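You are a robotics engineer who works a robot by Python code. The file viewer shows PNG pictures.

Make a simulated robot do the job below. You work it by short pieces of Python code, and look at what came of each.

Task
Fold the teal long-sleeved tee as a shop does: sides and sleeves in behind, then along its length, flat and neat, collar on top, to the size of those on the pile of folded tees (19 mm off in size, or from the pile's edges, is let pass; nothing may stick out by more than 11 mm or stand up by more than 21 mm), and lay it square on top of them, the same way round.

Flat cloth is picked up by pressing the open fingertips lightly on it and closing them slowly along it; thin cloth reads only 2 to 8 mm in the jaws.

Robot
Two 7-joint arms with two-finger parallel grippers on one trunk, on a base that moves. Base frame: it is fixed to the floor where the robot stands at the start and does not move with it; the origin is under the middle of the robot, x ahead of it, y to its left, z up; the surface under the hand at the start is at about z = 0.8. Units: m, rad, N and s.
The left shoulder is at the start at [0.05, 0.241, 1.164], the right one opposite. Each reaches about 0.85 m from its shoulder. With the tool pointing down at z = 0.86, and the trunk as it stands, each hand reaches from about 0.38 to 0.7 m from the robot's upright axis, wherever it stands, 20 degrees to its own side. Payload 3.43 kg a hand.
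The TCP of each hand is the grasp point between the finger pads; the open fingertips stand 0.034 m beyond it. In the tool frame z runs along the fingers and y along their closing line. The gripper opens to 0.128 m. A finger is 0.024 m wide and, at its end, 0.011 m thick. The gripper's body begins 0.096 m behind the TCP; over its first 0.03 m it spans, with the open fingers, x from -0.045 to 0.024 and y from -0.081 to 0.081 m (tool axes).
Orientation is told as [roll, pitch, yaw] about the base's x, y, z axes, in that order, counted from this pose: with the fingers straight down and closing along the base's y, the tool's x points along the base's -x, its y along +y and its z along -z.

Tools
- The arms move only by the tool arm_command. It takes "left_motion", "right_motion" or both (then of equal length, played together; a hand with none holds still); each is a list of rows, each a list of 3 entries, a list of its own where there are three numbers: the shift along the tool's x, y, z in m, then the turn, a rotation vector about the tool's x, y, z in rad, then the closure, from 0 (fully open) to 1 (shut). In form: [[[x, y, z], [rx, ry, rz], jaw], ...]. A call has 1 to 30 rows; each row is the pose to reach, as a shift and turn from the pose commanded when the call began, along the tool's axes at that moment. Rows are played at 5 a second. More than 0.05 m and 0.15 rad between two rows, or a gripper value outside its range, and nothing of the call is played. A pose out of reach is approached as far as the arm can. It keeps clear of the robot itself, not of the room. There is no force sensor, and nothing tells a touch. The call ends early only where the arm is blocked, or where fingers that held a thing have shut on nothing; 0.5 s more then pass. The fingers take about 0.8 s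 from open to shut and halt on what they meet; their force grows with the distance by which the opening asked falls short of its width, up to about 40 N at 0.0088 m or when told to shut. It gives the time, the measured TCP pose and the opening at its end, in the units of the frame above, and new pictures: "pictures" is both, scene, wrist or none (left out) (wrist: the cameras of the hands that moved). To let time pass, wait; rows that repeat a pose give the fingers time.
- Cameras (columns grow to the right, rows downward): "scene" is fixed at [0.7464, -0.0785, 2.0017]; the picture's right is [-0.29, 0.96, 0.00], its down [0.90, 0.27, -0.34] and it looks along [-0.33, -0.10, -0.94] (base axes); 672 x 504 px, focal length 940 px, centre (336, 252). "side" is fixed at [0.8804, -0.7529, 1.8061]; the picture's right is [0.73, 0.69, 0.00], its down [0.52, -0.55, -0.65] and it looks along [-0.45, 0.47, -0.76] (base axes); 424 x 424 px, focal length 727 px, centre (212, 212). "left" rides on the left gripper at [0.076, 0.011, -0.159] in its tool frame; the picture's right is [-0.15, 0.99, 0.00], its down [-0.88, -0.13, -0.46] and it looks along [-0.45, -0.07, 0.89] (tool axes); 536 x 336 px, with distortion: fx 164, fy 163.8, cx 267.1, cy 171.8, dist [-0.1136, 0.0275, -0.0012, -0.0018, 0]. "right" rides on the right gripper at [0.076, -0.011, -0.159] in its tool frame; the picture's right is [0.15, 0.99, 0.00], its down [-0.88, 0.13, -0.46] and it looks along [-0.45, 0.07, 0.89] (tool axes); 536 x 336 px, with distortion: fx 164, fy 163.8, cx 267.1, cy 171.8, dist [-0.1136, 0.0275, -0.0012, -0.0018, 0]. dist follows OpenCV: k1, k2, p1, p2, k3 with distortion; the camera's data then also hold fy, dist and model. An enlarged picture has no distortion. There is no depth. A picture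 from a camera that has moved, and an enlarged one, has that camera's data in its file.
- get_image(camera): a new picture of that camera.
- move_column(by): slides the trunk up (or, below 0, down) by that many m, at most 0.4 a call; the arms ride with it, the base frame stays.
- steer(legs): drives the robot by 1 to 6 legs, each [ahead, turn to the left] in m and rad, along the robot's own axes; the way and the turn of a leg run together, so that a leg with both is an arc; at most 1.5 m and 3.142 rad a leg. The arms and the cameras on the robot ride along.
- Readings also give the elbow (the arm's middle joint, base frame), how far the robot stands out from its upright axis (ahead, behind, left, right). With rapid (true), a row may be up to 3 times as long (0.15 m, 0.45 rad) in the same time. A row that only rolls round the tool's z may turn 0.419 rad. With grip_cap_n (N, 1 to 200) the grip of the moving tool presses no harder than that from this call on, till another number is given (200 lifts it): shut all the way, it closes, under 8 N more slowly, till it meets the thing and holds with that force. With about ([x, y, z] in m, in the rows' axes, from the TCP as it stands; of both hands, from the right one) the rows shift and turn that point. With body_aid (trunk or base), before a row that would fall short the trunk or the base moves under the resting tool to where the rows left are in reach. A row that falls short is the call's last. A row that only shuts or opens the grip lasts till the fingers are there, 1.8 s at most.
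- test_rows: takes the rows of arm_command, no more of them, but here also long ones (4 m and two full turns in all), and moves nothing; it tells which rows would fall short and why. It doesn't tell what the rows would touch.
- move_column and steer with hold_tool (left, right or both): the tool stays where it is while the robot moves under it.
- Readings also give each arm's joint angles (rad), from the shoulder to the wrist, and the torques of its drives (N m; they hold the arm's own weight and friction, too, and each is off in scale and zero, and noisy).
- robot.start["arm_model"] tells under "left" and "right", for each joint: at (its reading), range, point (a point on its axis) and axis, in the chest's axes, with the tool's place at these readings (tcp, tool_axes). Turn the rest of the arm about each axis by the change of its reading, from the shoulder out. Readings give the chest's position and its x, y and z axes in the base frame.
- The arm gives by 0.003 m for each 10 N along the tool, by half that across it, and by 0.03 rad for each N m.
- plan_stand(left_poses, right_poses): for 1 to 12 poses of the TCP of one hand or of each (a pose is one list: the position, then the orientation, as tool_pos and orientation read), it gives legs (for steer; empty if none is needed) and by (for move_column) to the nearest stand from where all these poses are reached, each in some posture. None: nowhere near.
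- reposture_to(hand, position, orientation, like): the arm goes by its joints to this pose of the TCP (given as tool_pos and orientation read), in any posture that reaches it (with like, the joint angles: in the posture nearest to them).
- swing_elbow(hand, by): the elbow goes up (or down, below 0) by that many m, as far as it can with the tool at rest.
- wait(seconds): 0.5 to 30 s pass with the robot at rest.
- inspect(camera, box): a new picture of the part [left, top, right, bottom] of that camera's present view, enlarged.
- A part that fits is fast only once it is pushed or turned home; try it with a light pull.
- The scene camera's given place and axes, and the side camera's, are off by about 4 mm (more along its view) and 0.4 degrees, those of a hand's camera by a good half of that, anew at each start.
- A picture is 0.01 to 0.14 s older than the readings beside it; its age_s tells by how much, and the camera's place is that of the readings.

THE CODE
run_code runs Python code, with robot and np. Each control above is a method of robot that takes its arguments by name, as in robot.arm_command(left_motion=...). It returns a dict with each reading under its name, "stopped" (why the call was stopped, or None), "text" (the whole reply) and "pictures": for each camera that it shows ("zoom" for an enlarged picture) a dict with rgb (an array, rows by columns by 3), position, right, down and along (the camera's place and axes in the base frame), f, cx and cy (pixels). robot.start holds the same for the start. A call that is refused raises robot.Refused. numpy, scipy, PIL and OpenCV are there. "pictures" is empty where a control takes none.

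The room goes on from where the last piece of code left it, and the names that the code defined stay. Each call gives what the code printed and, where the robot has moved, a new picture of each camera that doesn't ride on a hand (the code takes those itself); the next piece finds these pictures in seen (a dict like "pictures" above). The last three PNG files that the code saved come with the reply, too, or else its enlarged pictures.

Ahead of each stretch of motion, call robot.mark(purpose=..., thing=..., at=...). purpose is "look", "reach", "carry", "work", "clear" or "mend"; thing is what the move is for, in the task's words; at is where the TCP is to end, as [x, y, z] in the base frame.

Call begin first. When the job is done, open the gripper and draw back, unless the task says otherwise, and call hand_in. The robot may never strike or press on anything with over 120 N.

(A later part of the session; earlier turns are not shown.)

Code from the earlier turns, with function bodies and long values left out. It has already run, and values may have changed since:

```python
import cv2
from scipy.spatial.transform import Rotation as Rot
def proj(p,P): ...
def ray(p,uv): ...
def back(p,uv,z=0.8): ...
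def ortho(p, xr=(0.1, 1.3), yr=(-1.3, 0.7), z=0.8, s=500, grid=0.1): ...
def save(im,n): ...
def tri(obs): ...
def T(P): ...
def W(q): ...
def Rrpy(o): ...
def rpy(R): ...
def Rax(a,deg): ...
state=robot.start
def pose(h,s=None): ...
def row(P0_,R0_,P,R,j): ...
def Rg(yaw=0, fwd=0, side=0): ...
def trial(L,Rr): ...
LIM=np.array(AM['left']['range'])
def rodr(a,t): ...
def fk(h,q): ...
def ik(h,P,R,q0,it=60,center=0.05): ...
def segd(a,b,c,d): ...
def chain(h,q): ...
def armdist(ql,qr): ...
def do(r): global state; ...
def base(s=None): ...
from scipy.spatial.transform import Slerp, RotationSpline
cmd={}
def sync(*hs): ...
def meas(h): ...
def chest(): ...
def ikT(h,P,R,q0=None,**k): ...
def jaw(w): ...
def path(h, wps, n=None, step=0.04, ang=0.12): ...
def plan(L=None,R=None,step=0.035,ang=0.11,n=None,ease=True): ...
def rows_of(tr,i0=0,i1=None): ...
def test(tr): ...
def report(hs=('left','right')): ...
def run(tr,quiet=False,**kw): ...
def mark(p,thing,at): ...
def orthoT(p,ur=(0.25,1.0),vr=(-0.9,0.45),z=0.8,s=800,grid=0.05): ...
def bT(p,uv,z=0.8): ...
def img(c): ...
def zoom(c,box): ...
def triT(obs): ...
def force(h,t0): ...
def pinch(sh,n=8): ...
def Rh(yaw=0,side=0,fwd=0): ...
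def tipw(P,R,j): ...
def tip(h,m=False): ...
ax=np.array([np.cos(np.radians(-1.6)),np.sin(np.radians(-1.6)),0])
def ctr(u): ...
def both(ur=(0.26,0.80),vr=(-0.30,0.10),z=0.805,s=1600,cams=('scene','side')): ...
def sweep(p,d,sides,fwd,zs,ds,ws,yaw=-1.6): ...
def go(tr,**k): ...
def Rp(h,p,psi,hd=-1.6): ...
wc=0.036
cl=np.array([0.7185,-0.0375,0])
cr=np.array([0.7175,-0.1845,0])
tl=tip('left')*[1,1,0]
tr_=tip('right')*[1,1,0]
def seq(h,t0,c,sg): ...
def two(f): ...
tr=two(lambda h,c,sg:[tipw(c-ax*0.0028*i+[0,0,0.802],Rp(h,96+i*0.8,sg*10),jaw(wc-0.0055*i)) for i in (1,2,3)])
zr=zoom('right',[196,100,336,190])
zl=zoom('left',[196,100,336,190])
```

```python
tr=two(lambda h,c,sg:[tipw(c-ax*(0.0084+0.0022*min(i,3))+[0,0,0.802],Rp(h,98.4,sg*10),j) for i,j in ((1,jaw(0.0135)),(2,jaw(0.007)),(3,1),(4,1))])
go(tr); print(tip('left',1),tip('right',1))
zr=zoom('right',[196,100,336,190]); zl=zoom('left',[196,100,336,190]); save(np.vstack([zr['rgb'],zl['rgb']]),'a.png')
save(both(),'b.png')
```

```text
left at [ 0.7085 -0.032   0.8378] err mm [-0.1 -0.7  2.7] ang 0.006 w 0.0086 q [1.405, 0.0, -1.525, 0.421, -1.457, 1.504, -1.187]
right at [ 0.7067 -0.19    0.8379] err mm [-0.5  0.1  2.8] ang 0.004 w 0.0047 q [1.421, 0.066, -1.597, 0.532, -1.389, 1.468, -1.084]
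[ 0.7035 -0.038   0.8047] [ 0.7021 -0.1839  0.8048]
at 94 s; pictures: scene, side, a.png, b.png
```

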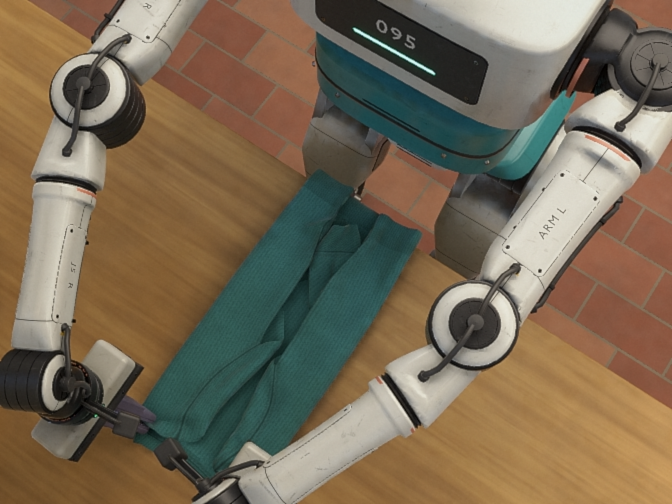

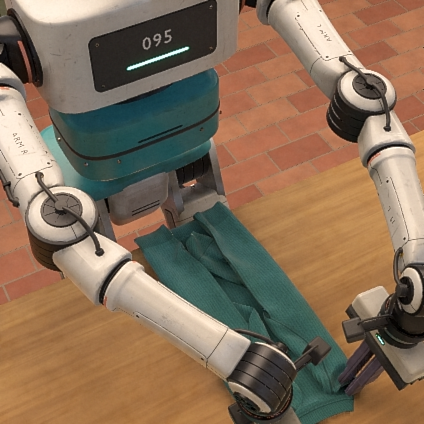

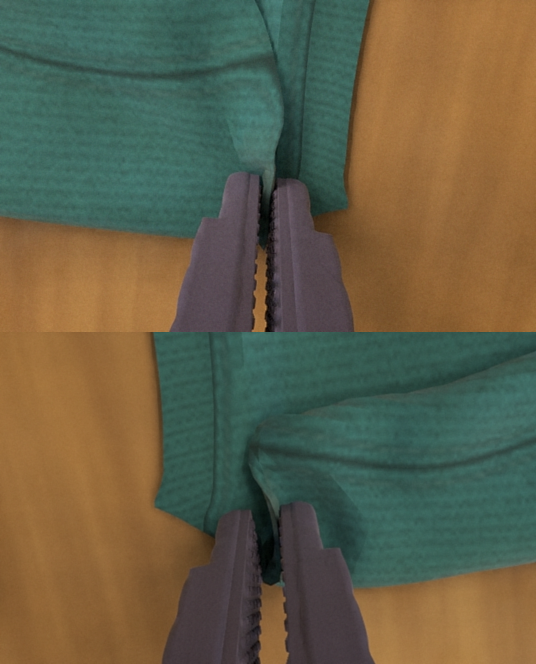

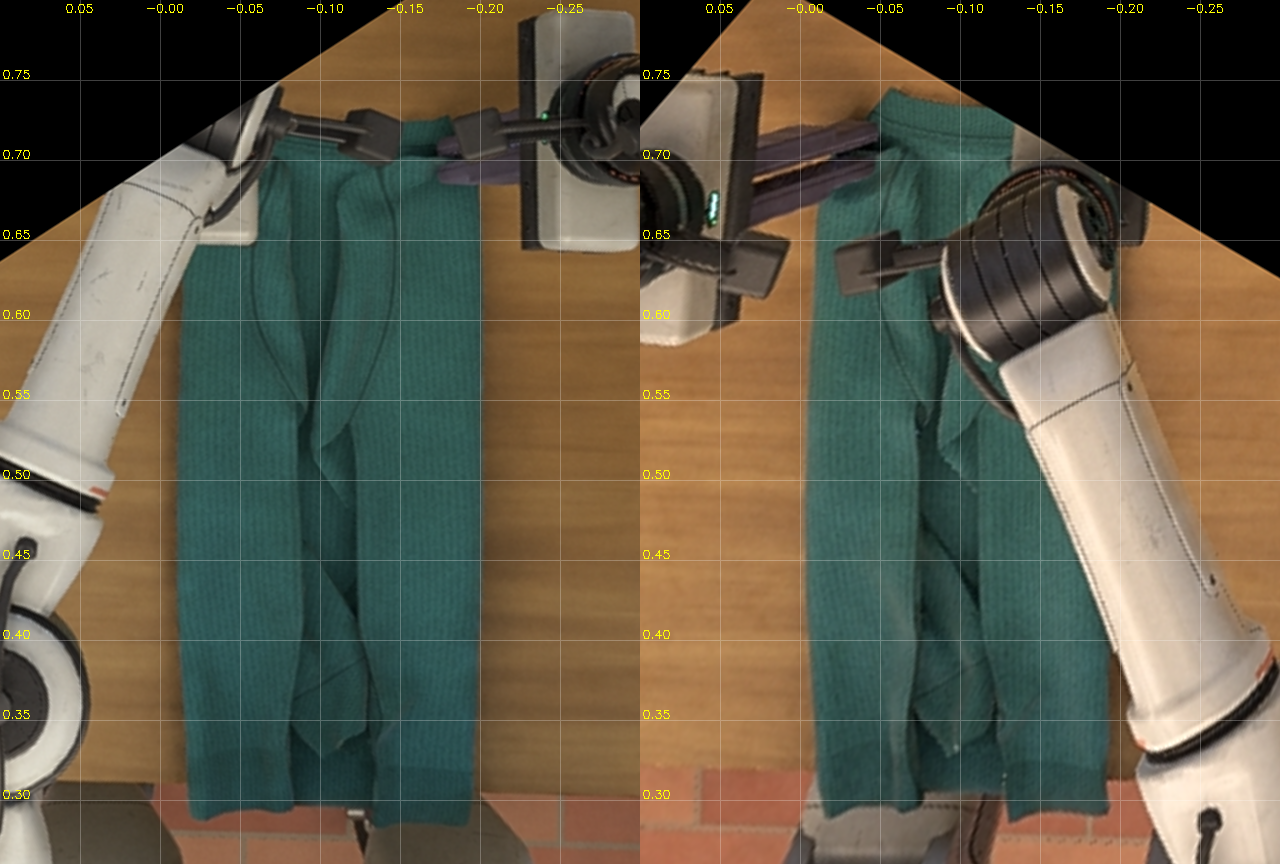

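```python
def pair(u,z,p,half=0.0745,j=1,psi=10,vc=None):
    vc=(-0.111+(0.703-u)*0.0175) if vc is None else vc
    return tipw([u+0.001,vc+half,z],Rp('left',p,-psi,-1.0),j),tipw([u-0.001,vc-half,z],Rp('right',p,psi,-1.0),j)
def plan2(ws,**k): return plan(L=[w[0] for w in ws],R=[w[1] for w in ws],**k)
tr=plan2([pair(0.692,0.828,96,0.0735),pair(0.645,0.885,85),pair(0.58,0.945,68),pair(0.52,0.977,55)],step=0.022,ang=0.08)
mark('work','collar end of the teal tee',tr['right'][-1][0]); go(tr)
A=img('right');B=img('left'); save(np.vstack([A['rgb'],B['rgb']]),'a.png')
save(zoom('side',[110,150,370,410])['rgb'],'b.png'); save(zoom('scene',[120,150,460,430])['rgb'],'c.png')
```

```text
left at [ 0.5014 -0.0271  1.0038] err mm [-0.5 -0.  -0.6] ang 0.005 w 0.0043 q [1.679, 0.691, -1.517, 2.454, -2.047, 1.508, 0.136]
right at [ 0.4996 -0.1879  1.0046] err mm [-0.1  0.   0.2] ang 0.005 w 0.0035 q [1.794, 0.658, -1.621, 2.459, -2.032, 1.468, 0.243]
at 98 s; pictures: scene, side, a.png, b.png, c.png
```

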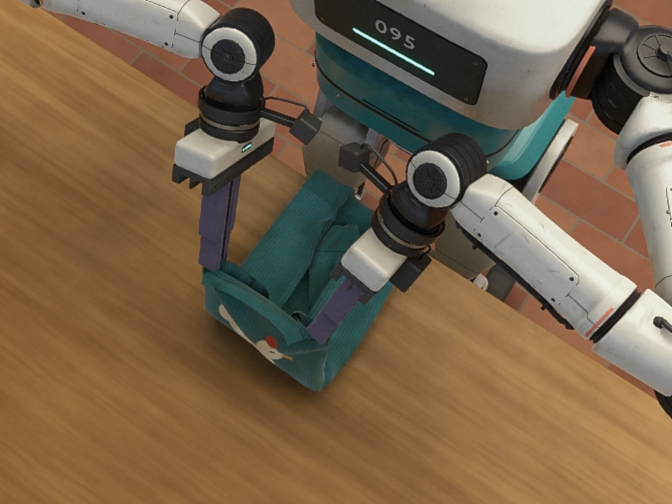

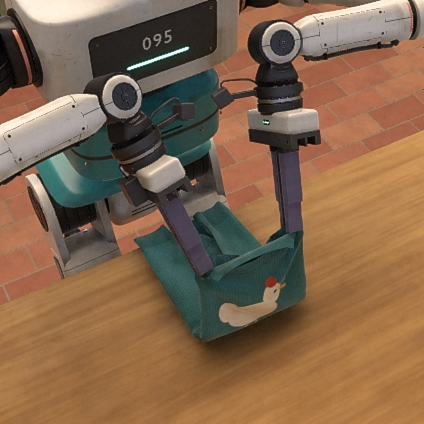

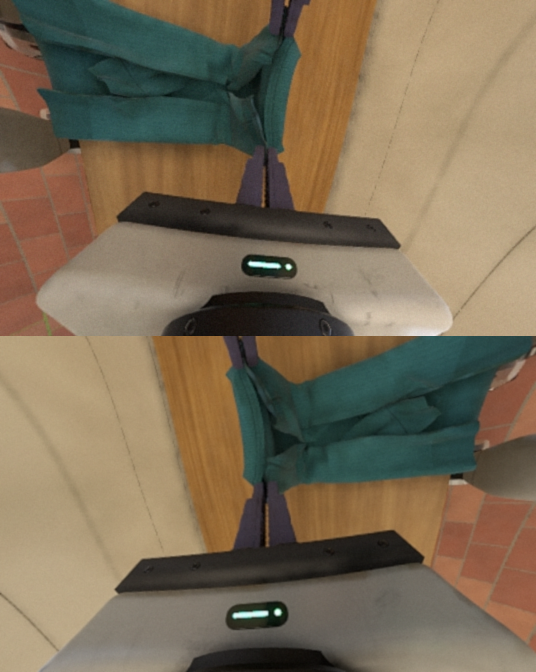

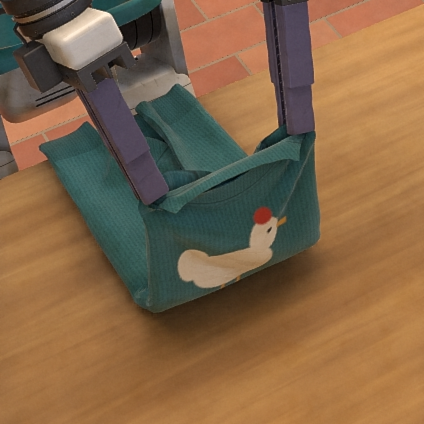

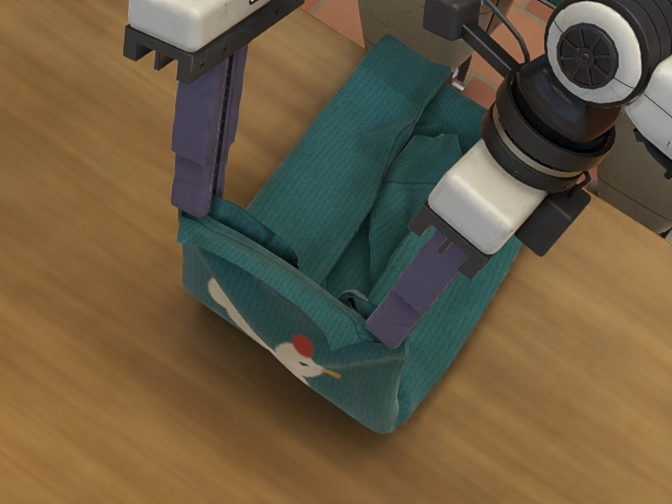

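```python
old={h:meas(h) for h in cmd}
r=do(robot.steer(legs=[[-0.32,0.0]],hold_tool='both')); print(r['text']); print(base()); report(); 
A=img('right');B=img('left'); save(np.vstack([A['rgb'],B['rgb']]),'a.png')
```

```text
time_s: 104.7
left_tool_pos: [0.4726, -0.1644, 1.0043]
left_orientation: [-0.623, 0.143, 1.169]
left_gripper_width: 0.0043
left_joint angles: [1.587, 0.318, -1.489, 1.087, -1.894, 1.087, -0.817]
left_joint torques: [18.07, -1.7, 4.69, 1.06, -0.55, -0.71, 0.08]
left_elbow: [0.19, 0.164, 1.169]
right_tool_pos: [0.4271, -0.3183, 1.0044]
right_orientation: [0.621, 0.145, -1.765]
right_gripper_width: 0.0035
right_joint angles: [1.646, 0.311, -1.599, 1.098, -1.843, 1.052, -0.735]
right_joint torques: [18.17, -0.02, 6.21, -0.03, -0.5, -0.51, 0.11]
right_elbow: [0.016, -0.448, 1.184]
trunk travel left (down, up): [-0.334, 0.067]
robot x, y, heading: [-0.2374, -0.0437, -0.273]
stands out: [0.74, 0.28, 0.38, 0.38]
chest position: [-0.2347, -0.0471, 1.1625]
chest axes: [[0.9617, -0.2742, 0.0001], [0.2742, 0.9617, 0.0], [-0.0001, 0.0, 1.0]]
(np.float64(-0.21587614744628403), np.float64(-0.10800897631100036), np.float64(0.508252192928522))
left at [ 0.4997 -0.0265  1.0043] err mm [-2.2  0.6 -0.1] ang 0.005 w 0.0043 q [1.587, 0.318, -1.489, 1.087, -1.894, 1.087, -0.817]
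right at [ 0.4988 -0.1869  1.0044] err mm [-0.9  0.9 -0. ] ang 0.005 w 0.0035 q [1.646, 0.311, -1.599, 1.098, -1.843, 1.052, -0.735]
at 105 s; pictures: scene, side, a.png
```

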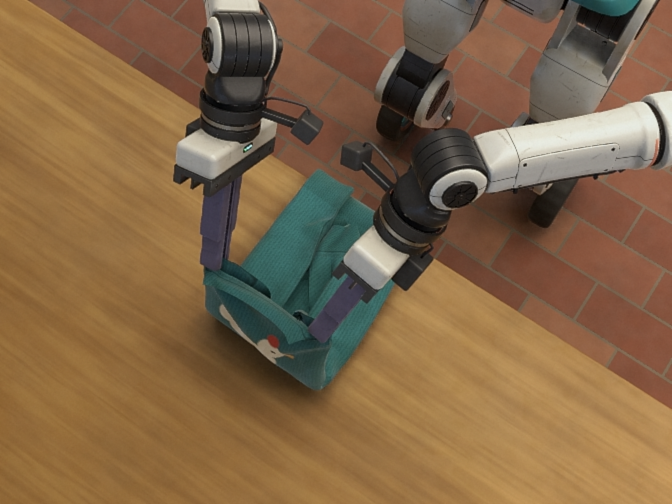

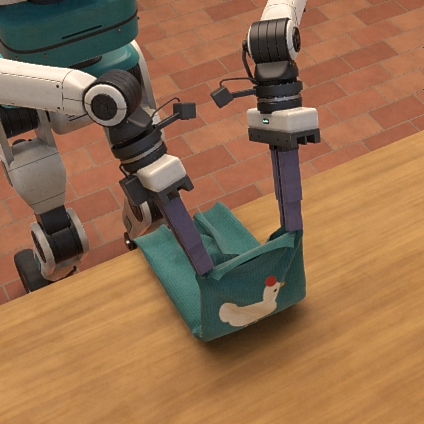

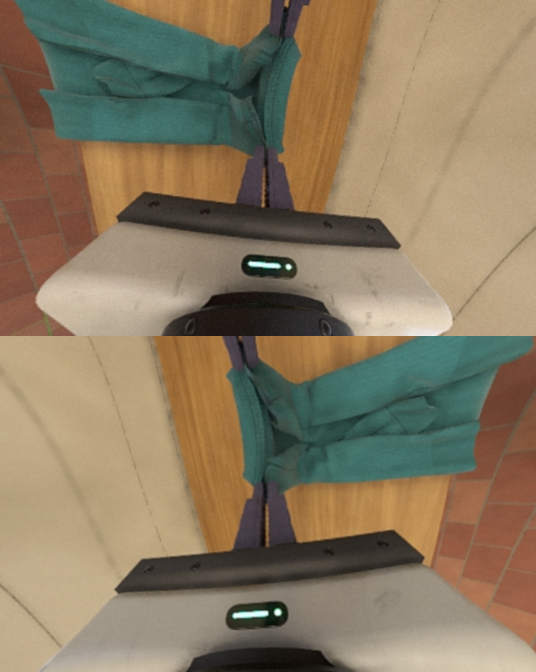

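```python
sync()
tr=plan2([pair(0.465,0.953,50),pair(0.407,0.903,46),pair(0.360,0.855,45),pair(0.341,0.828,45)],step=0.018,ang=0.08)
mark('work','collar end of the teal tee',tr['right'][-1][0]); go(tr)
A=img('right');B=img('left'); save(np.vstack([A['rgb'],B['rgb']]),'a.png')
sd=zoom('side',[110,160,320,370]); sc=zoom('scene',[190,130,470,370])
save(np.hstack([cv2.resize(sd['rgb'],(504,504)),sc['rgb']]),'b.png'); save(both(cams=(sc,sd),ur=(0.25,0.57),vr=(-0.24,0.03),z=0.815,s=2200),'c.png')
```

```text
left at [ 0.319  -0.024   0.8529] err mm [ 0.5 -0.2  1.2] ang 0.005 w 0.0043 q [1.262, 0.654, -1.707, 1.983, -2.731, 1.11, -0.016]
right at [ 0.3164 -0.1847  0.8516] err mm [ 0.1 -0.  -0.1] ang 0.004 w 0.0035 q [1.36, 0.586, -1.829, 1.979, -2.73, 1.152, 0.136]
at 109 s; pictures: scene, side, a.png, b.png, c.png
```

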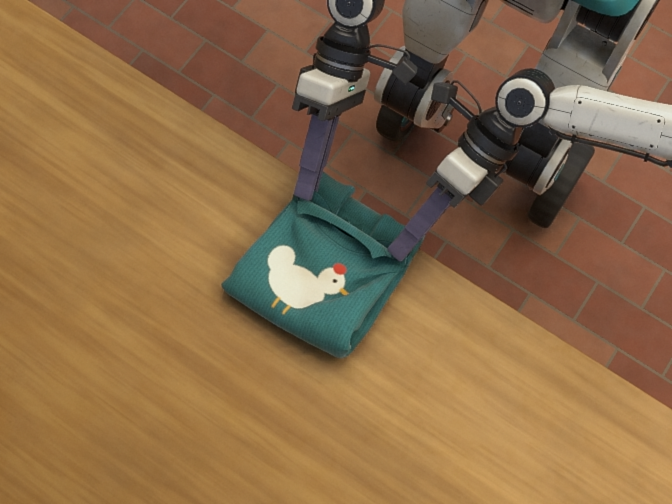

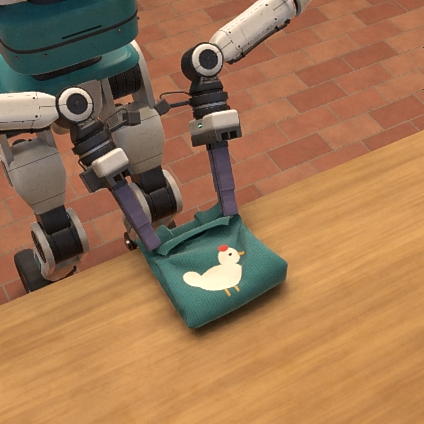

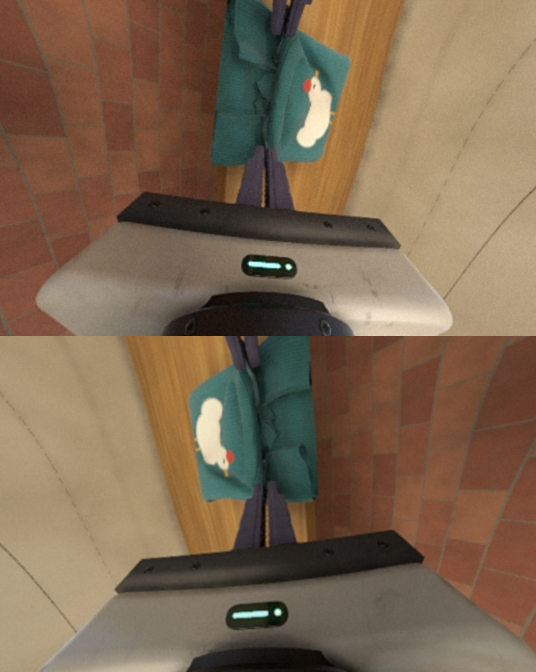

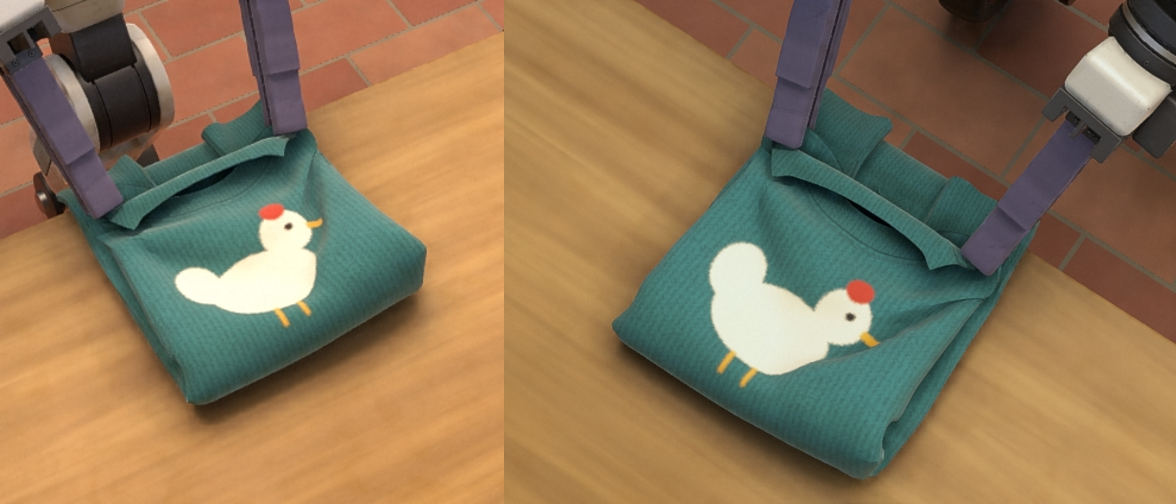

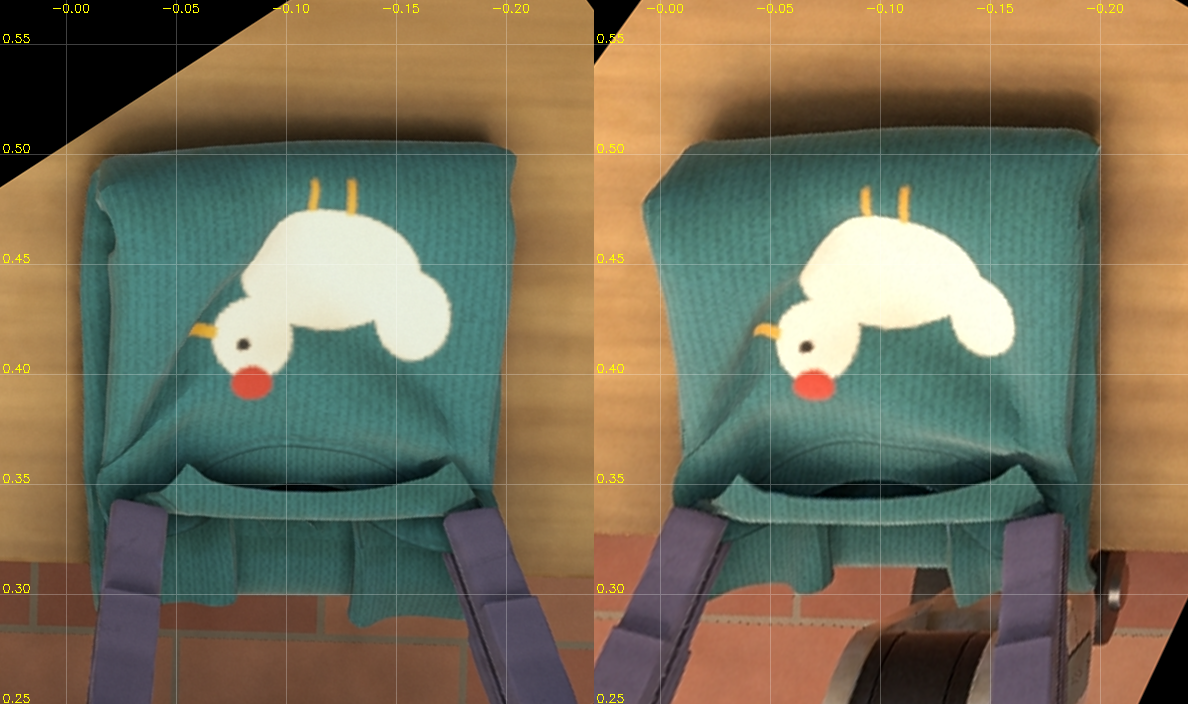

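```python
seq_=[(0.341,0.828,52,1),(0.341,0.8275,60,1),(0.341,0.827,68,jaw(0.013)),(0.339,0.826,76,jaw(0.018)),(0.333,0.8245,83,jaw(0.02)),(0.324,0.8235,87,jaw(0.02)),(0.313,0.823,88,jaw(0.02)),(0.302,0.8225,88,jaw(0.02)),(0.291,0.8225,88,jaw(0.02)),(0.279,0.824,86,jaw(0.02)),(0.264,0.83,80,jaw(0.024)),(0.25,0.84,72,jaw(0.03))]
ws_=[pair(u,z,p,0.0735,j) for u,z,p,j in seq_]
tr={'left':[w[0] for w in ws_],'right':[w[1] for w in ws_]}
mark('clear','collar end of the teal tee',tr['right'][-1][0]); go(tr)
A=img('right');B=img('left'); save(np.vstack([A['rgb'],B['rgb']]),'a.png')
sd=zoom('side',[110,160,320,370]); sc=zoom('scene',[190,130,470,370])
save(np.hstack([cv2.resize(sd['rgb'],(504,504)),sc['rgb']]),'b.png'); save(both(cams=(sc,sd),ur=(0.25,0.57),vr=(-0.24,0.03),z=0.815,s=2200),'c.png')
```

```text
left at [ 0.2419 -0.023   0.8725] err mm [1.2 0.5 0.7] ang 0.007 w 0.03 q [1.431, 0.665, -1.653, 2.021, -2.025, 1.232, -0.183]
right at [ 0.2386 -0.1821  0.872 ] err mm [0.  0.2 0.2] ang 0.006 w 0.0296 q [1.536, 0.607, -1.773, 2.021, -2.009, 1.18, -0.056]
at 112 s; pictures: scene, side, a.png, b.png, c.png
```

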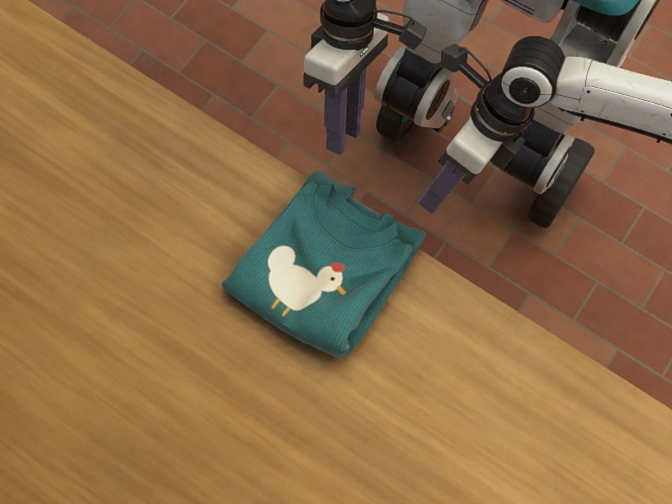

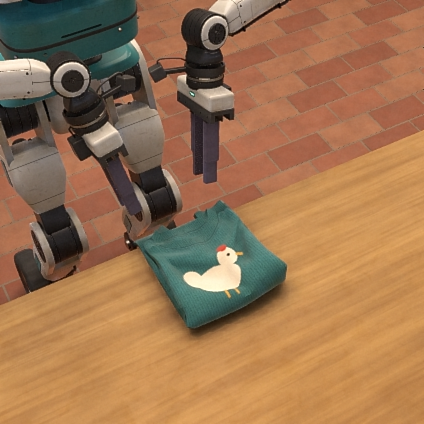

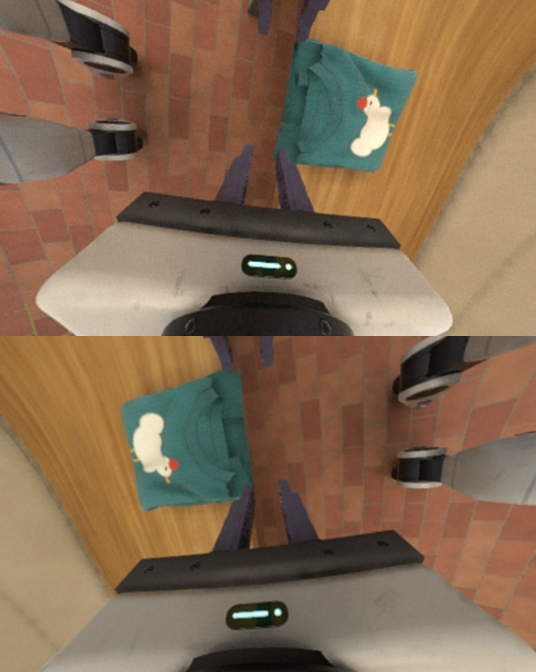

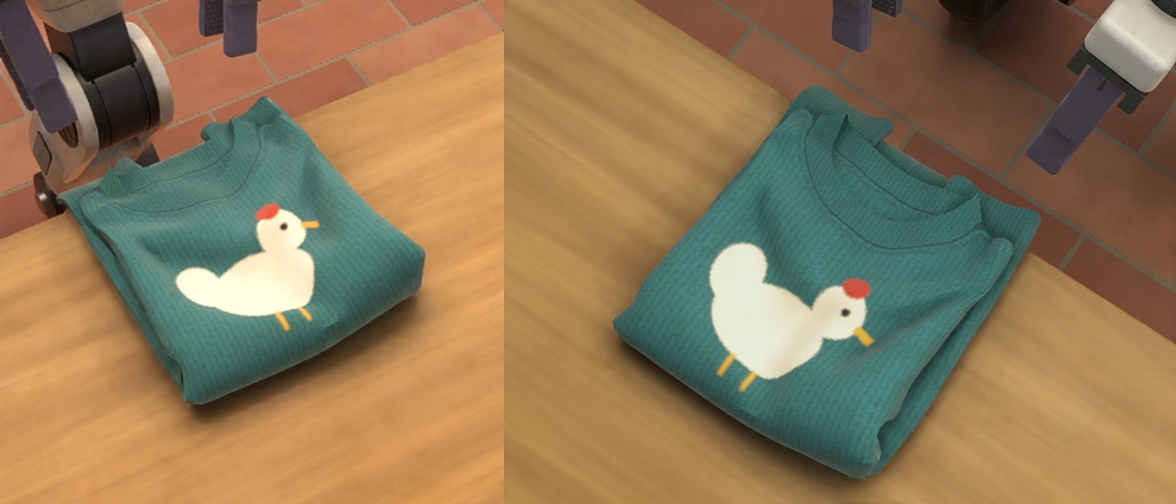

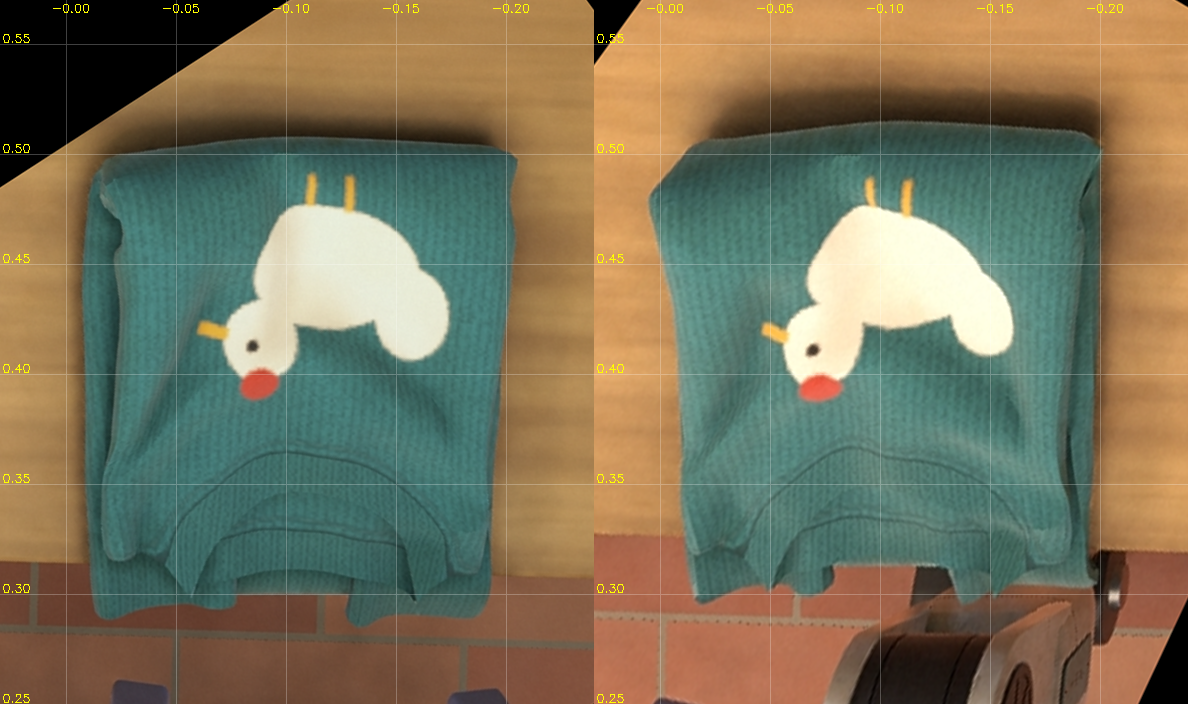

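```python
zr=zoom('right',[255,25,435,185]); zl=zoom('left',[105,20,285,185]); save(np.vstack([zr['rgb'],zl['rgb']]),'a.png')
zr2=zoom('right',[265,30,365,175]); zl2=zoom('left',[175,25,275,175])
e1=zoom('right',[275,35,345,85]); e2=zoom('right',[265,125,335,175]); e3=zoom('left',[190,25,260,75]); e4=zoom('left',[195,125,265,175])
save(np.vstack([np.hstack([e1['rgb'],e3['rgb']]),np.hstack([e2['rgb'],e4['rgb']])]),'b.png')
def sweep_stereo(pa,pb,ur,vr,zs,s=1000,win=15):
    best=None;out=[]
    for z in zs:
        a=cv2.cvtColor(orthoT(pa,ur=ur,vr=vr,z=z,s=s,grid=0),cv2.COLOR_RGB2GRAY).astype(np.float32)
        b=cv2.cvtColor(orthoT(pb,ur=ur,vr=vr,z=z,s=s,grid=0),cv2.COLOR_RGB2GRAY).astype(np.float32)
        a=np.log(a+5);b=np.log(b+5)
        a-=cv2.GaussianBlur(a,(0,0),4); b-=cv2.GaussianBlur(b,(0,0),4)
        f=lambda x:cv2.GaussianBlur(x,(0,0),win/2.5)
        out.append(f(a*b)/np.sqrt(f(a*a)*f(b*b)+1e-9))
    return np.array(out)
print(state['time_s'])
```

```text
112.1
at 112 s; pictures: a.png, b.png
```

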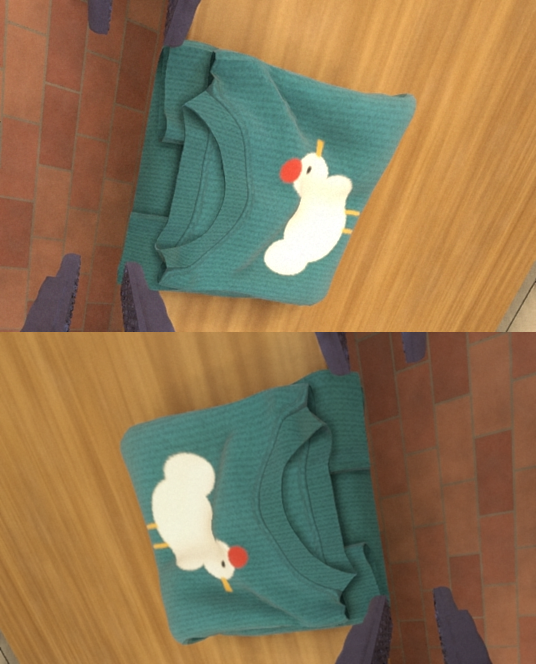

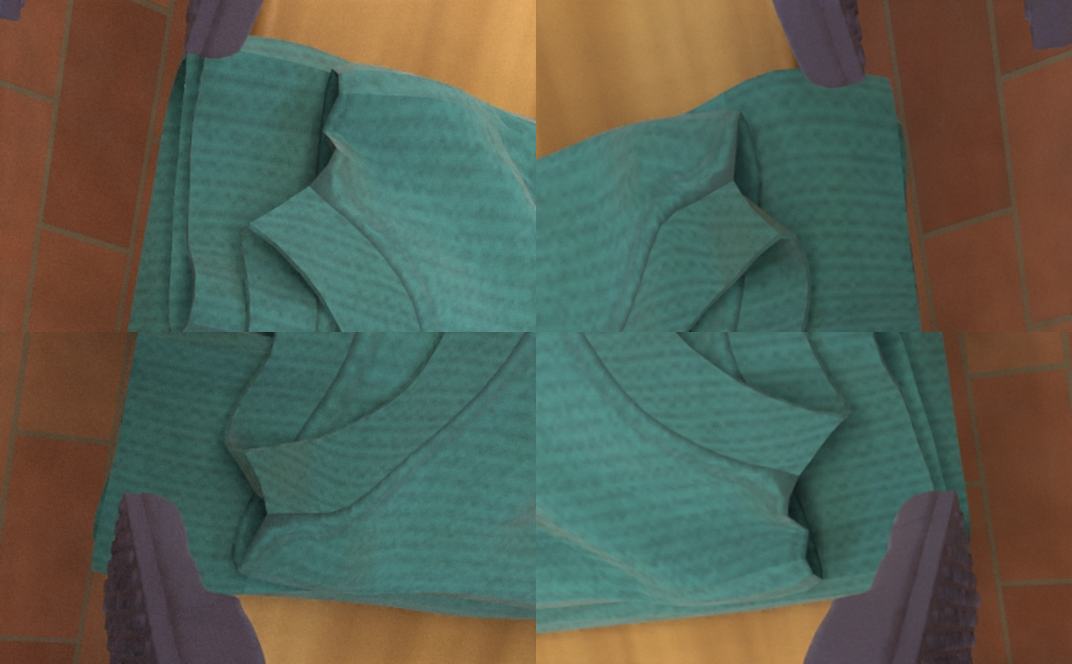

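```python
for n,a,b in [('L tip',(e1,(250,228)),(e4,(312,80))),('R tip',(e2,(246,118)),(e3,(247,237))),('L corner',(e1,(338,70)),(e4,(286,246))),('R corner',(e2,(238,240)),(e3,(204,113))),
  ('comb',(zr,(291,171)),(zl,(238,225))),('foot',(zr,(359,213)),(zl,(153,215))),('R flap hem',(zr,(130,213)),(zl,(369,137))),('L flap hem',(zr,(164,139)),(zl,(367,211)))]:
    print(n,triT([a,b]))
import matplotlib; matplotlib.use('Agg')
```

```text
L tip (array([ 0.3024, -0.058 ,  0.8185]), np.float64(0.0023))
R tip (array([ 0.297 , -0.1574,  0.8301]), np.float64(0.0027))
L corner (array([ 0.3229, -0.019 ,  0.8118]), np.float64(0.0027))
R corner (array([ 0.3059, -0.1864,  0.8219]), np.float64(0.003))
comb (array([ 0.4005, -0.0863,  0.8353]), np.float64(0.0042))
foot (array([ 0.4857, -0.1081,  0.8444]), np.float64(0.0053))
R flap hem (array([ 0.2842, -0.1342,  0.7957]), np.float64(0.0038))
L flap hem (array([ 0.2941, -0.0797,  0.8088]), np.float64(0.0012))
Traceback (most recent call last):
  File "code61", line 5, in <module>
    import matplotlib; matplotlib.use('Agg')
    ^^^^^^^^^^^^^^^^^
ModuleNotFoundError: No module named 'matplotlib'
at 112 s; pictures: none, as the robot has not moved
```

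```python
def hmap(pa,pb,ur,vr,z0=0.795,z1=0.875,thr=0.45,win=12,name='h.png',lab=0.02):
    zs=np.arange(z0,z1,0.001); C=sweep_stereo(pa,pb,ur,vr,zs,s=1500,win=win)
    H=zs[C.argmax(0)]; Q=C.max(0)
    col=cv2.applyColorMap(((H-z0)/(z1-z0)*255).astype(np.uint8),cv2.COLORMAP_JET)[...,::-1].copy(); col[Q<thr]=40
    col=cv2.resize(col,None,fx=2,fy=2,interpolation=cv2.INTER_NEAREST)
    for u in np.arange(ur[0]+0.01,ur[1],lab):
        for v in np.arange(vr[0]+0.01,vr[1],lab):
            i=int((ur[1]-u)*1500); j=int((vr[1]-v)*1500)
            if 0<=i<H.shape[0] and 0<=j<H.shape[1] and Q[i,j]>thr: cv2.putText(col,'%d'%round((H[i,j]-0.7995)*1000),(2*j-10,2*i+5),0,0.5,(0,0,0),2)
    for u in np.arange(np.ceil(ur[0]*20)/20,ur[1],0.05): cv2.putText(col,'%.2f'%u,(0,int((ur[1]-u)*3000)+5),0,0.5,(255,255,255),1)
    for v in np.arange(np.ceil(vr[0]*20)/20,vr[1],0.05): cv2.putText(col,'%.2f'%v,(int((vr[1]-v)*3000)-20,12),0,0.5,(255,255,255),1)
    save(col,name); return H,Q
H,Q=hmap(zr,zl,(0.26,0.54),(-0.23,0.02))
```

```text
at 112 s; pictures: h.png
```

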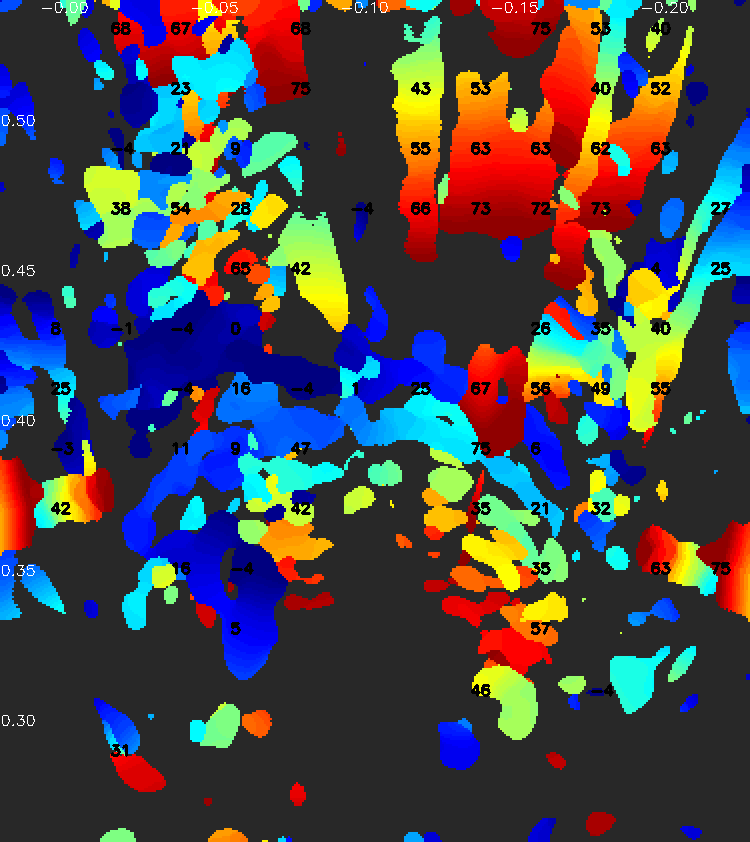

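```python
def chestT(u0,v0,hd,dz=0): return np.array([u0,v0,1.163+dz]),Rax([0,0,1],hd)
def laypose(h,v,z,p,psi,half=0.064,uc=0.659,hd=-91.5):
    sg=1 if h=='left' else -1
    R=Rp(h,p,psi,hd); return np.array([uc+sg*half,v,z])-0.034*R[:,2],R
def evalstand(u0,v0,hd,dz,psis,ps):
    c,A=chestT(u0,v0,hd,dz); worst=9; qs={}
    for h,psi in zip(('left','right'),psis):
        q=np.array([1.6,0.5,-1.6,1.5,-1.7,1.2,-1.5 if h=='left' else 1.0]); qs[h]=[]
        for (v,z),p in zip([(-0.82,1.08),(-0.74,0.99),(-0.665,0.865),(-0.62,0.875)],ps):
            P,R=laypose(h,v,z,p,psi); q,e,pts=ik(h,A.T@(P-c),A.T@R,q,it=30)
            m=np.minimum(q-LIM[:,0],LIM[:,1]-q); m[3]=min((q[3]-0.3)*0.6,m[3]); worst=min(worst,m.min()-e*30); qs[h].append(q)
    return worst,qs
res=[]
for psis in [(-10,10),(0,20),(5,25)]:
  for ps in [(50,55,60,60),(55,65,75,75),(60,75,85,85)]:
    for hd,u0 in [(0,0.15),(-12,0.13),(-25,0.10)]:
      for v0 in (-0.55,-0.63,-0.71,-0.79):
        w,qs=evalstand(u0,v0,hd,0.03,psis,ps); res.append((round(w,2),psis,ps,hd,u0,v0))
res.sort(reverse=True)
for r_ in res[:14]: print(r_)
print([r_ for r_ in res if r_[1]==(-10,10)][:4]); print([r_ for r_ in res if r_[1]==(0,20)][:4])
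```

```text
(np.float64(0.27), (5, 25), (60, 75, 85, 85), -12, 0.13, -0.63)
(np.float64(0.26), (5, 25), (55, 65, 75, 75), 0, 0.15, -0.63)
(np.float64(0.26), (0, 20), (60, 75, 85, 85), -12, 0.13, -0.63)
(np.float64(0.25), (5, 25), (60, 75, 85, 85), -25, 0.1, -0.55)
(np.float64(0.25), (0, 20), (60, 75, 85, 85), 0, 0.15, -0.71)
(np.float64(0.24), (5, 25), (60, 75, 85, 85), 0, 0.15, -0.71)
(np.float64(0.19), (5, 25), (55, 65, 75, 75), -12, 0.13, -0.55)
(np.float64(0.17), (0, 20), (60, 75, 85, 85), -25, 0.1, -0.55)
(np.float64(0.16), (5, 25), (60, 75, 85, 85), 0, 0.15, -0.63)
(np.float64(0.16), (5, 25), (50, 55, 60, 60), -12, 0.13, -0.55)
(np.float64(0.13), (5, 25), (55, 65, 75, 75), -12, 0.13, -0.63)
(np.float64(0.13), (5, 25), (50, 55, 60, 60), 0, 0.15, -0.63)
(np.float64(0.13), (0, 20), (50, 55, 60, 60), 0, 0.15, -0.63)
(np.float64(0.12), (0, 20), (55, 65, 75, 75), -12, 0.13, -0.63)
[(np.float64(-0.2), (-10, 10), (55, 65, 75, 75), -12, 0.13, -0.63), (np.float64(-0.24), (-10, 10), (55, 65, 75, 75), 0, 0.15, -0.71), (np.float64(-0.51), (-10, 10), (60, 75, 85, 85), 0, 0.15, -0.71), (np.float64(-0.95), (-10, 10), (50, 55, 60, 60), 0, 0.15, -0.63)]
[(np.float64(0.26), (0, 20), (60, 75, 85, 85), -12, 0.13, -0.63), (np.float64(0.25), (0, 20), (60, 75, 85, 85), 0, 0.15, -0.71), (np.float64(0.17), (0, 20), (60, 75, 85, 85), -25, 0.1, -0.55), (np.float64(0.13), (0, 20), (50, 55, 60, 60), 0, 0.15, -0.63)]
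at 112 s; pictures: none, as the robot has not moved
```

```python
for psis in [(0,28),(3,30)]:
  print(psis,sorted([(round(float(evalstand(u0,v0,hd,0.03,psis,ps)[0]),2),ps,hd,u0,v0) for ps in [(50,55,60,60),(55,65,72,72)] for hd,u0 in [(0,0.15),(-12,0.13),(-22,0.11)] for v0 in (-0.5,-0.56,-0.62,-0.68)],reverse=True)[:5])
PSI={'left':2,'right':29}; VG={'left':-0.046,'right':-0.168}
def low(h,u,z,p,w,v=None,psi=None):
    # pose from the lower finger's pad edge (middle of its tip)
    R=Rp(h,p,PSI[h] if psi is None else psi,-1.0); n=-R[:,1] if h=='left' else R[:,1]
    c=np.array([u,VG[h] if v is None else v,z])+n*w/2
    return tipw(c,R,jaw(w))
# table edge from both hand cameras and the scene camera
S=img('scene'); print(bT(S,[[290,172],[450,266],[500,296],[240,142]],0.7995))
wv=0.05
L=[low('left',0.255,0.80,50,0.04,psi=-4),low('left',0.272,0.772,25,wv),low('left',0.296,0.768,12,wv),low('left',0.298,0.812,10,wv),low('left',0.335,0.812,10,wv)]
Rr=[low('right',0.25,0.80,50,0.04,psi=18),low('right',0.266,0.772,25,wv),low('right',0.288,0.768,12,wv),low('right',0.29,0.812,10,wv),low('right',0.33,0.812,10,wv)]
tr=plan(L=L,R=Rr,step=0.03,ang=0.12)
print(len(tr['left']),robot.test_rows(**rows_of(tr))['text'])
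for h in tr:
    q=state[h+'_joint angles']
    for P,R,j in tr[h]: q,e,pts=ikT(h,P,R,q,it=20)
    print(h,q,e,pts[3])
```

```text
(0, 28) [(0.14, (55, 65, 72, 72), 0, 0.15, -0.68), (0.14, (50, 55, 60, 60), 0, 0.15, -0.62), (0.14, (50, 55, 60, 60), -12, 0.13, -0.56), (0.13, (55, 65, 72, 72), -12, 0.13, -0.62), (0.13, (55, 65, 72, 72), -22, 0.11, -0.56)]
(3, 30) [(0.17, (55, 65, 72, 72), -12, 0.13, -0.56), (0.16, (55, 65, 72, 72), 0, 0.15, -0.62), (0.15, (50, 55, 60, 60), 0, 0.15, -0.62), (0.15, (50, 55, 60, 60), -12, 0.13, -0.56), (0.15, (50, 55, 60, 60), -22, 0.11, -0.5)]
[[ 0.3088 -0.2231  0.7995]
 [ 0.307   0.0362  0.7995]
 [ 0.3072  0.1138  0.7995]
 [ 0.3086 -0.3088  0.7995]]
14 left hand would fall short: row 9, 10, 11, 12, 13, 14 (row 9: joint 3, 5 at its end (1 is at the shoulder); short by 0.004 m and 0.052 rad; another posture of the arm reaches the last pose; with body_aid the robot looks for a place from which the rows are in reach)
right hand would fall short: row 6, 7, 8, 9, 10, 11, 12, 13, 14 (row 6: joint 5 at its end (1 is at the shoulder); short by 0.011 m and 0.14 rad; another posture of the arm reaches the last pose; with body_aid the robot looks for a place from which the rows are in reach)
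left [ 1.5683 -0.136  -2.5456  1.8097 -2.8423  1.7187  1.1288] 0.05441044705932562 [ 0.3556  0.188  -0.0174]
right [-0.1524  0.0994 -0.2581  1.8822 -2.4505  0.3596 -2.1217] 2.011143286803924e-16 [ 0.0222 -0.267  -0.3083]
at 112 s; pictures: scene, side
```

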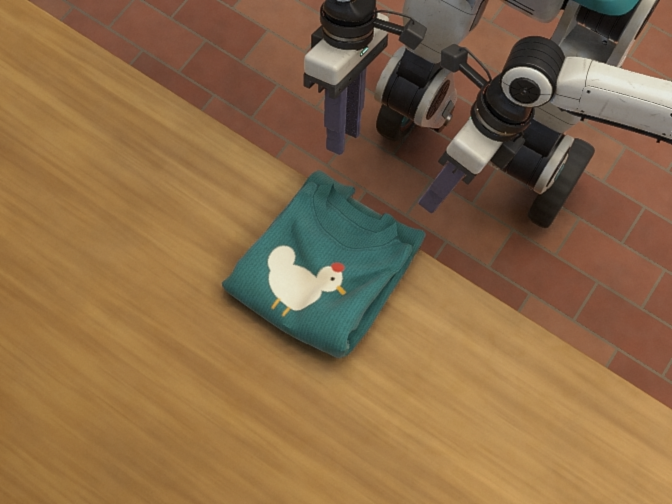

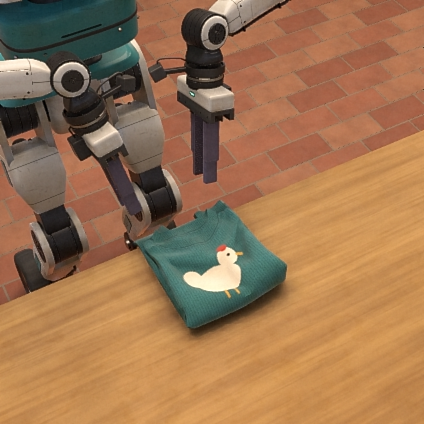

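```python
FL={'left':'right','right':'left'}
def Rq(h,p,psi,hd=-1.0): return Rp(FL[h],p,psi,hd)   # cameras outward
def low(h,u,z,p,w,v=None,psi=None):
    R=Rq(h,p,PSI[h] if psi is None else psi); n=R[:,1] if h=='left' else -R[:,1]
    c=np.array([u,VG[h] if v is None else v,z])+n*w/2
    return tipw(c,R,jaw(w))
PSI={'left':6,'right':24}
def margins(q): return np.minimum(q-LIM[:,0],LIM[:,1]-q).min()
rng=np.random.default_rng(0)
Q0={}
for h in ('left','right'):
    P,R,j=low(h,0.26,0.775,12,0.05); sols=[]
    for k in range(40):
        q0=np.array([rng.uniform(0,1.5),rng.uniform(0,0.8),rng.uniform(-1.6,0),1.8,rng.uniform(-1.5,1.5),-1.0,rng.uniform(-2,2)])
        q,e,pts=ikT(h,P,R,q0,it=30,center=0.0)
        if e<1e-4 and q[5]<0: sols.append((q[2],q,pts[3]))
    sols.sort(key=lambda s:s[0])
    for s in sols[::max(1,len(sols)//7)]: print(h,s[1].round(2),s[2].round(2),round(margins(s[1]),2))
```

```text
left [ 1.14  0.11 -2.31  1.83 -0.19 -1.95  0.7 ] [ 0.33  0.26 -0.14] 0.06
left [ 0.53  0.37 -1.61  1.83 -0.84 -1.61  0.11] [ 0.2   0.34 -0.26] 0.4
left [ 0.4   0.37 -1.47  1.83 -0.93 -1.51  0.03] [ 0.17  0.33 -0.27] 0.49
left [ 0.2   0.33 -1.25  1.83 -1.06 -1.35 -0.08] [ 0.12  0.32 -0.29] 0.66
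left [ 0.09  0.29 -1.12  1.83 -1.13 -1.24 -0.13] [ 0.09  0.31 -0.3 ] 0.68
left [-0.03  0.22 -0.98  1.83 -1.22 -1.11 -0.19] [ 0.05  0.29 -0.31] 0.62
left [-0.13  0.15 -0.87  1.83 -1.28 -1.   -0.24] [ 0.02  0.27 -0.31] 0.55
left [-0.29 -0.02 -0.67  1.83 -1.42 -0.76 -0.3 ] [-0.02  0.22 -0.3 ] 0.38
right [ 1.01  0.64 -2.15  1.97 -0.86 -1.27  0.59] [ 0.26 -0.41 -0.15] 0.41
right [ 0.82  0.71 -1.92  1.97 -0.92 -1.14  0.48] [ 0.23 -0.43 -0.17] 0.55
right [ 0.45  0.75 -1.48  1.97 -1.01 -0.9   0.29] [ 0.16 -0.44 -0.22] 0.55
right [ 0.2   0.7  -1.17  1.97 -1.04 -0.73  0.14] [ 0.11 -0.43 -0.24] 0.55
right [ 0.03  0.63 -0.96  1.97 -1.03 -0.59  0.01] [ 0.07 -0.41 -0.26] 0.55
right [-0.08  0.56 -0.83  1.97 -1.01 -0.5  -0.1 ] [ 0.04 -0.39 -0.27] 0.55
right [-0.25  0.37 -0.57  1.97 -0.78 -0.3  -0.52] [-0.01 -0.34 -0.29] 0.55
right [-0.32  0.25 -0.45  1.97 -0.42 -0.21 -0.98] [-0.03 -0.31 -0.29] 0.55
at 112 s; pictures: none, as the robot has not moved
```

```python
qS={}
pre={'left':low('left',0.255,0.775,12,0.05),'right':low('right',0.25,0.775,12,0.05)}
for h,q0 in (('left',[0.53,0.37,-1.61,1.83,-0.84,-1.61,0.11]),('right',[0.6,0.75,-1.6,1.97,-1.0,-1.0,0.35])):
    qS[h],e,_=ikT(h,pre[h][0],pre[h][1],q0,it=20,center=0); print(h,qS[h],e)
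c,A=chest()
for h in qS:
    q0=np.array(state[h+'_joint angles'])
    for s in np.linspace(0,1,9):
        q=q0+(qS[h]-q0)*s; p,Rt,pts,_=fk(h,q); tp=T(c+A@(p+0.034*Rt[:,2])); print(h,round(s,2),tp.round(3),T(c+A@pts[5]).round(3))
def laypose(h,v,z,p,psi,half=0.061,uc=0.659,hd=-91.5):
    sg=1 if h=='left' else -1
    R=Rq(h,p,psi,hd); return np.array([uc+sg*half,v,z])-0.034*R[:,2],R
def simcarry(u0,v0,hd,ps,dz=0.0,pr=False):
    worst=9
    for h in ('left','right'):
        q=qS[h].copy(); c0,A0=chestT(*base()); c1,A1=chestT(u0,v0,hd,dz)
        key=[]
        for (P,R,j) in (low(h,0.335,0.812,10,0.0),low(h,0.42,0.95,30,0),low(h,0.45,1.09,45,0)): key.append((A0.T@(P-c0),A0.T@R))
        for (v,z),p in zip([(-0.82,1.10),(-0.75,0.99),(-0.685,0.865),(-0.62,0.875)],ps):
            P,R=laypose(h,v,z,p,PSI[h]); key.append((A1.T@(P-c1),A1.T@R))
        for (Pa,Ra),(Pb,Rb_) in zip(key[:-1],key[1:]):
            sl=Slerp([0,1],Rot.from_matrix([Ra,Rb_]))
            for s in np.linspace(0.25,1,4):
                q,e,pts=ik(h,Pa+(Pb-Pa)*s,sl(s).as_matrix(),q,it=14,center=0.03)
                m=np.minimum(q-LIM[:,0],LIM[:,1]-q); m[3]=min((q[3]-0.3)*0.6,m[3]); worst=min(worst,m.min()-e*30)
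            if pr: print(h,Pb.round(2),q.round(2),round(e,3),pts[3].round(2))
    return worst
print(simcarry(0.12,-0.56,-15,(50,55,60,60),pr=True))
```

```text
left [ 0.5211  0.3735 -1.6203  1.8383 -0.8492 -1.6192  0.1065] 1.7078893952819605e-16
right [ 0.5594  0.7571 -1.6352  1.9865 -1.0001 -1.002   0.3448] 2.9367356959533634e-16
left 0.0 [ 0.252 -0.029  0.84 ] [0.17  0.02  1.093]
left 0.12 [ 0.193 -0.135  0.83 ] [0.162 0.009 1.056]
left 0.25 [ 0.153 -0.219  0.86 ] [ 0.15  -0.002  1.02 ]
left 0.38 [ 0.146 -0.272  0.911] [ 0.134 -0.013  0.986]
left 0.5 [ 0.176 -0.287  0.954] [ 0.113 -0.024  0.953]
left 0.62 [ 0.226 -0.264  0.966] [ 0.089 -0.035  0.924]
left 0.75 [ 0.273 -0.209  0.938] [ 0.061 -0.047  0.897]
left 0.88 [ 0.29  -0.132  0.875] [ 0.03  -0.058  0.874]
left 1.0 [ 0.26  -0.046  0.799] [-0.003 -0.07   0.855]
right 0.0 [ 0.249 -0.177  0.841] [ 0.165 -0.222  1.093]
right 0.12 [ 0.192 -0.109  0.818] [ 0.159 -0.228  1.058]
right 0.25 [ 0.149 -0.05   0.826] [ 0.149 -0.234  1.023]
right 0.38 [ 0.131 -0.009  0.851] [ 0.135 -0.24   0.99 ]
right 0.5 [0.141 0.01  0.878] [ 0.117 -0.247  0.957]
right 0.62 [0.173 0.003 0.893] [ 0.096 -0.253  0.927]
right 0.75 [ 0.213 -0.031  0.885] [ 0.071 -0.26   0.899]
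right 0.88 [ 0.246 -0.09   0.852] [ 0.043 -0.267  0.873]
right 1.0 [ 0.255 -0.168  0.799] [ 0.012 -0.274  0.851]
left [ 0.61  0.05 -0.2 ] [ 0.96  0.26 -1.12  1.77 -0.   -1.57 -0.45] 0.0 [ 0.3   0.3  -0.17]
left [ 0.64  0.05 -0.05] [ 1.39  0.1  -0.91  1.42  0.47 -1.79 -0.72] 0.0 [ 0.36  0.26 -0.04]
left [ 0.64 -0.08 -0.04] [ 1.55 -0.02 -0.83  0.82  1.31 -1.44 -2.13] 0.0 [0.36 0.22 0.01]
left [ 0.62 -0.01 -0.15] [ 1.34  0.23 -0.95  1.16  1.33 -1.39 -2.09] 0.0 [ 0.35  0.3  -0.06]
left [ 0.6   0.05 -0.27] [ 1.15  0.39 -1.06  1.27  1.3  -1.26 -2.16] 0.0 [ 0.32  0.34 -0.11]
left [ 0.59  0.11 -0.26] [ 1.13  0.58 -1.05  1.41  1.39 -1.28 -2.19] 0.0 [ 0.3   0.4  -0.11]
right [ 0.61 -0.08 -0.2 ] [ 1.3   0.74 -1.53  1.9   0.37 -0.79 -0.17] 0.0 [ 0.28 -0.44 -0.06]
right [ 0.64 -0.08 -0.05] [ 1.72  0.62 -1.47  1.59  1.29 -0.99 -0.64] 0.0 [ 0.31 -0.41  0.04]
right [ 0.51 -0.11 -0.04] [ 1.98  0.24 -1.63  1.7   1.28 -1.98  0.91] 0.0 [ 0.33 -0.29  0.12]
right [ 0.49 -0.05 -0.15] [ 1.93  0.05 -1.84  1.69  1.34 -1.75  1.2 ] 0.0 [ 0.34 -0.24  0.1 ]
right [ 0.48  0.01 -0.27] [ 1.71 -0.14 -1.97  1.54  1.22 -1.6   1.37] 0.0 [ 0.35 -0.18  0.03]
right [ 0.46  0.08 -0.26] [ 1.66 -0.32 -1.9   1.35  1.23 -1.68  1.34] 0.0 [ 0.34 -0.13  0.02]
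0.02284727295887182
at 112 s; pictures: none, as the robot has not moved
```

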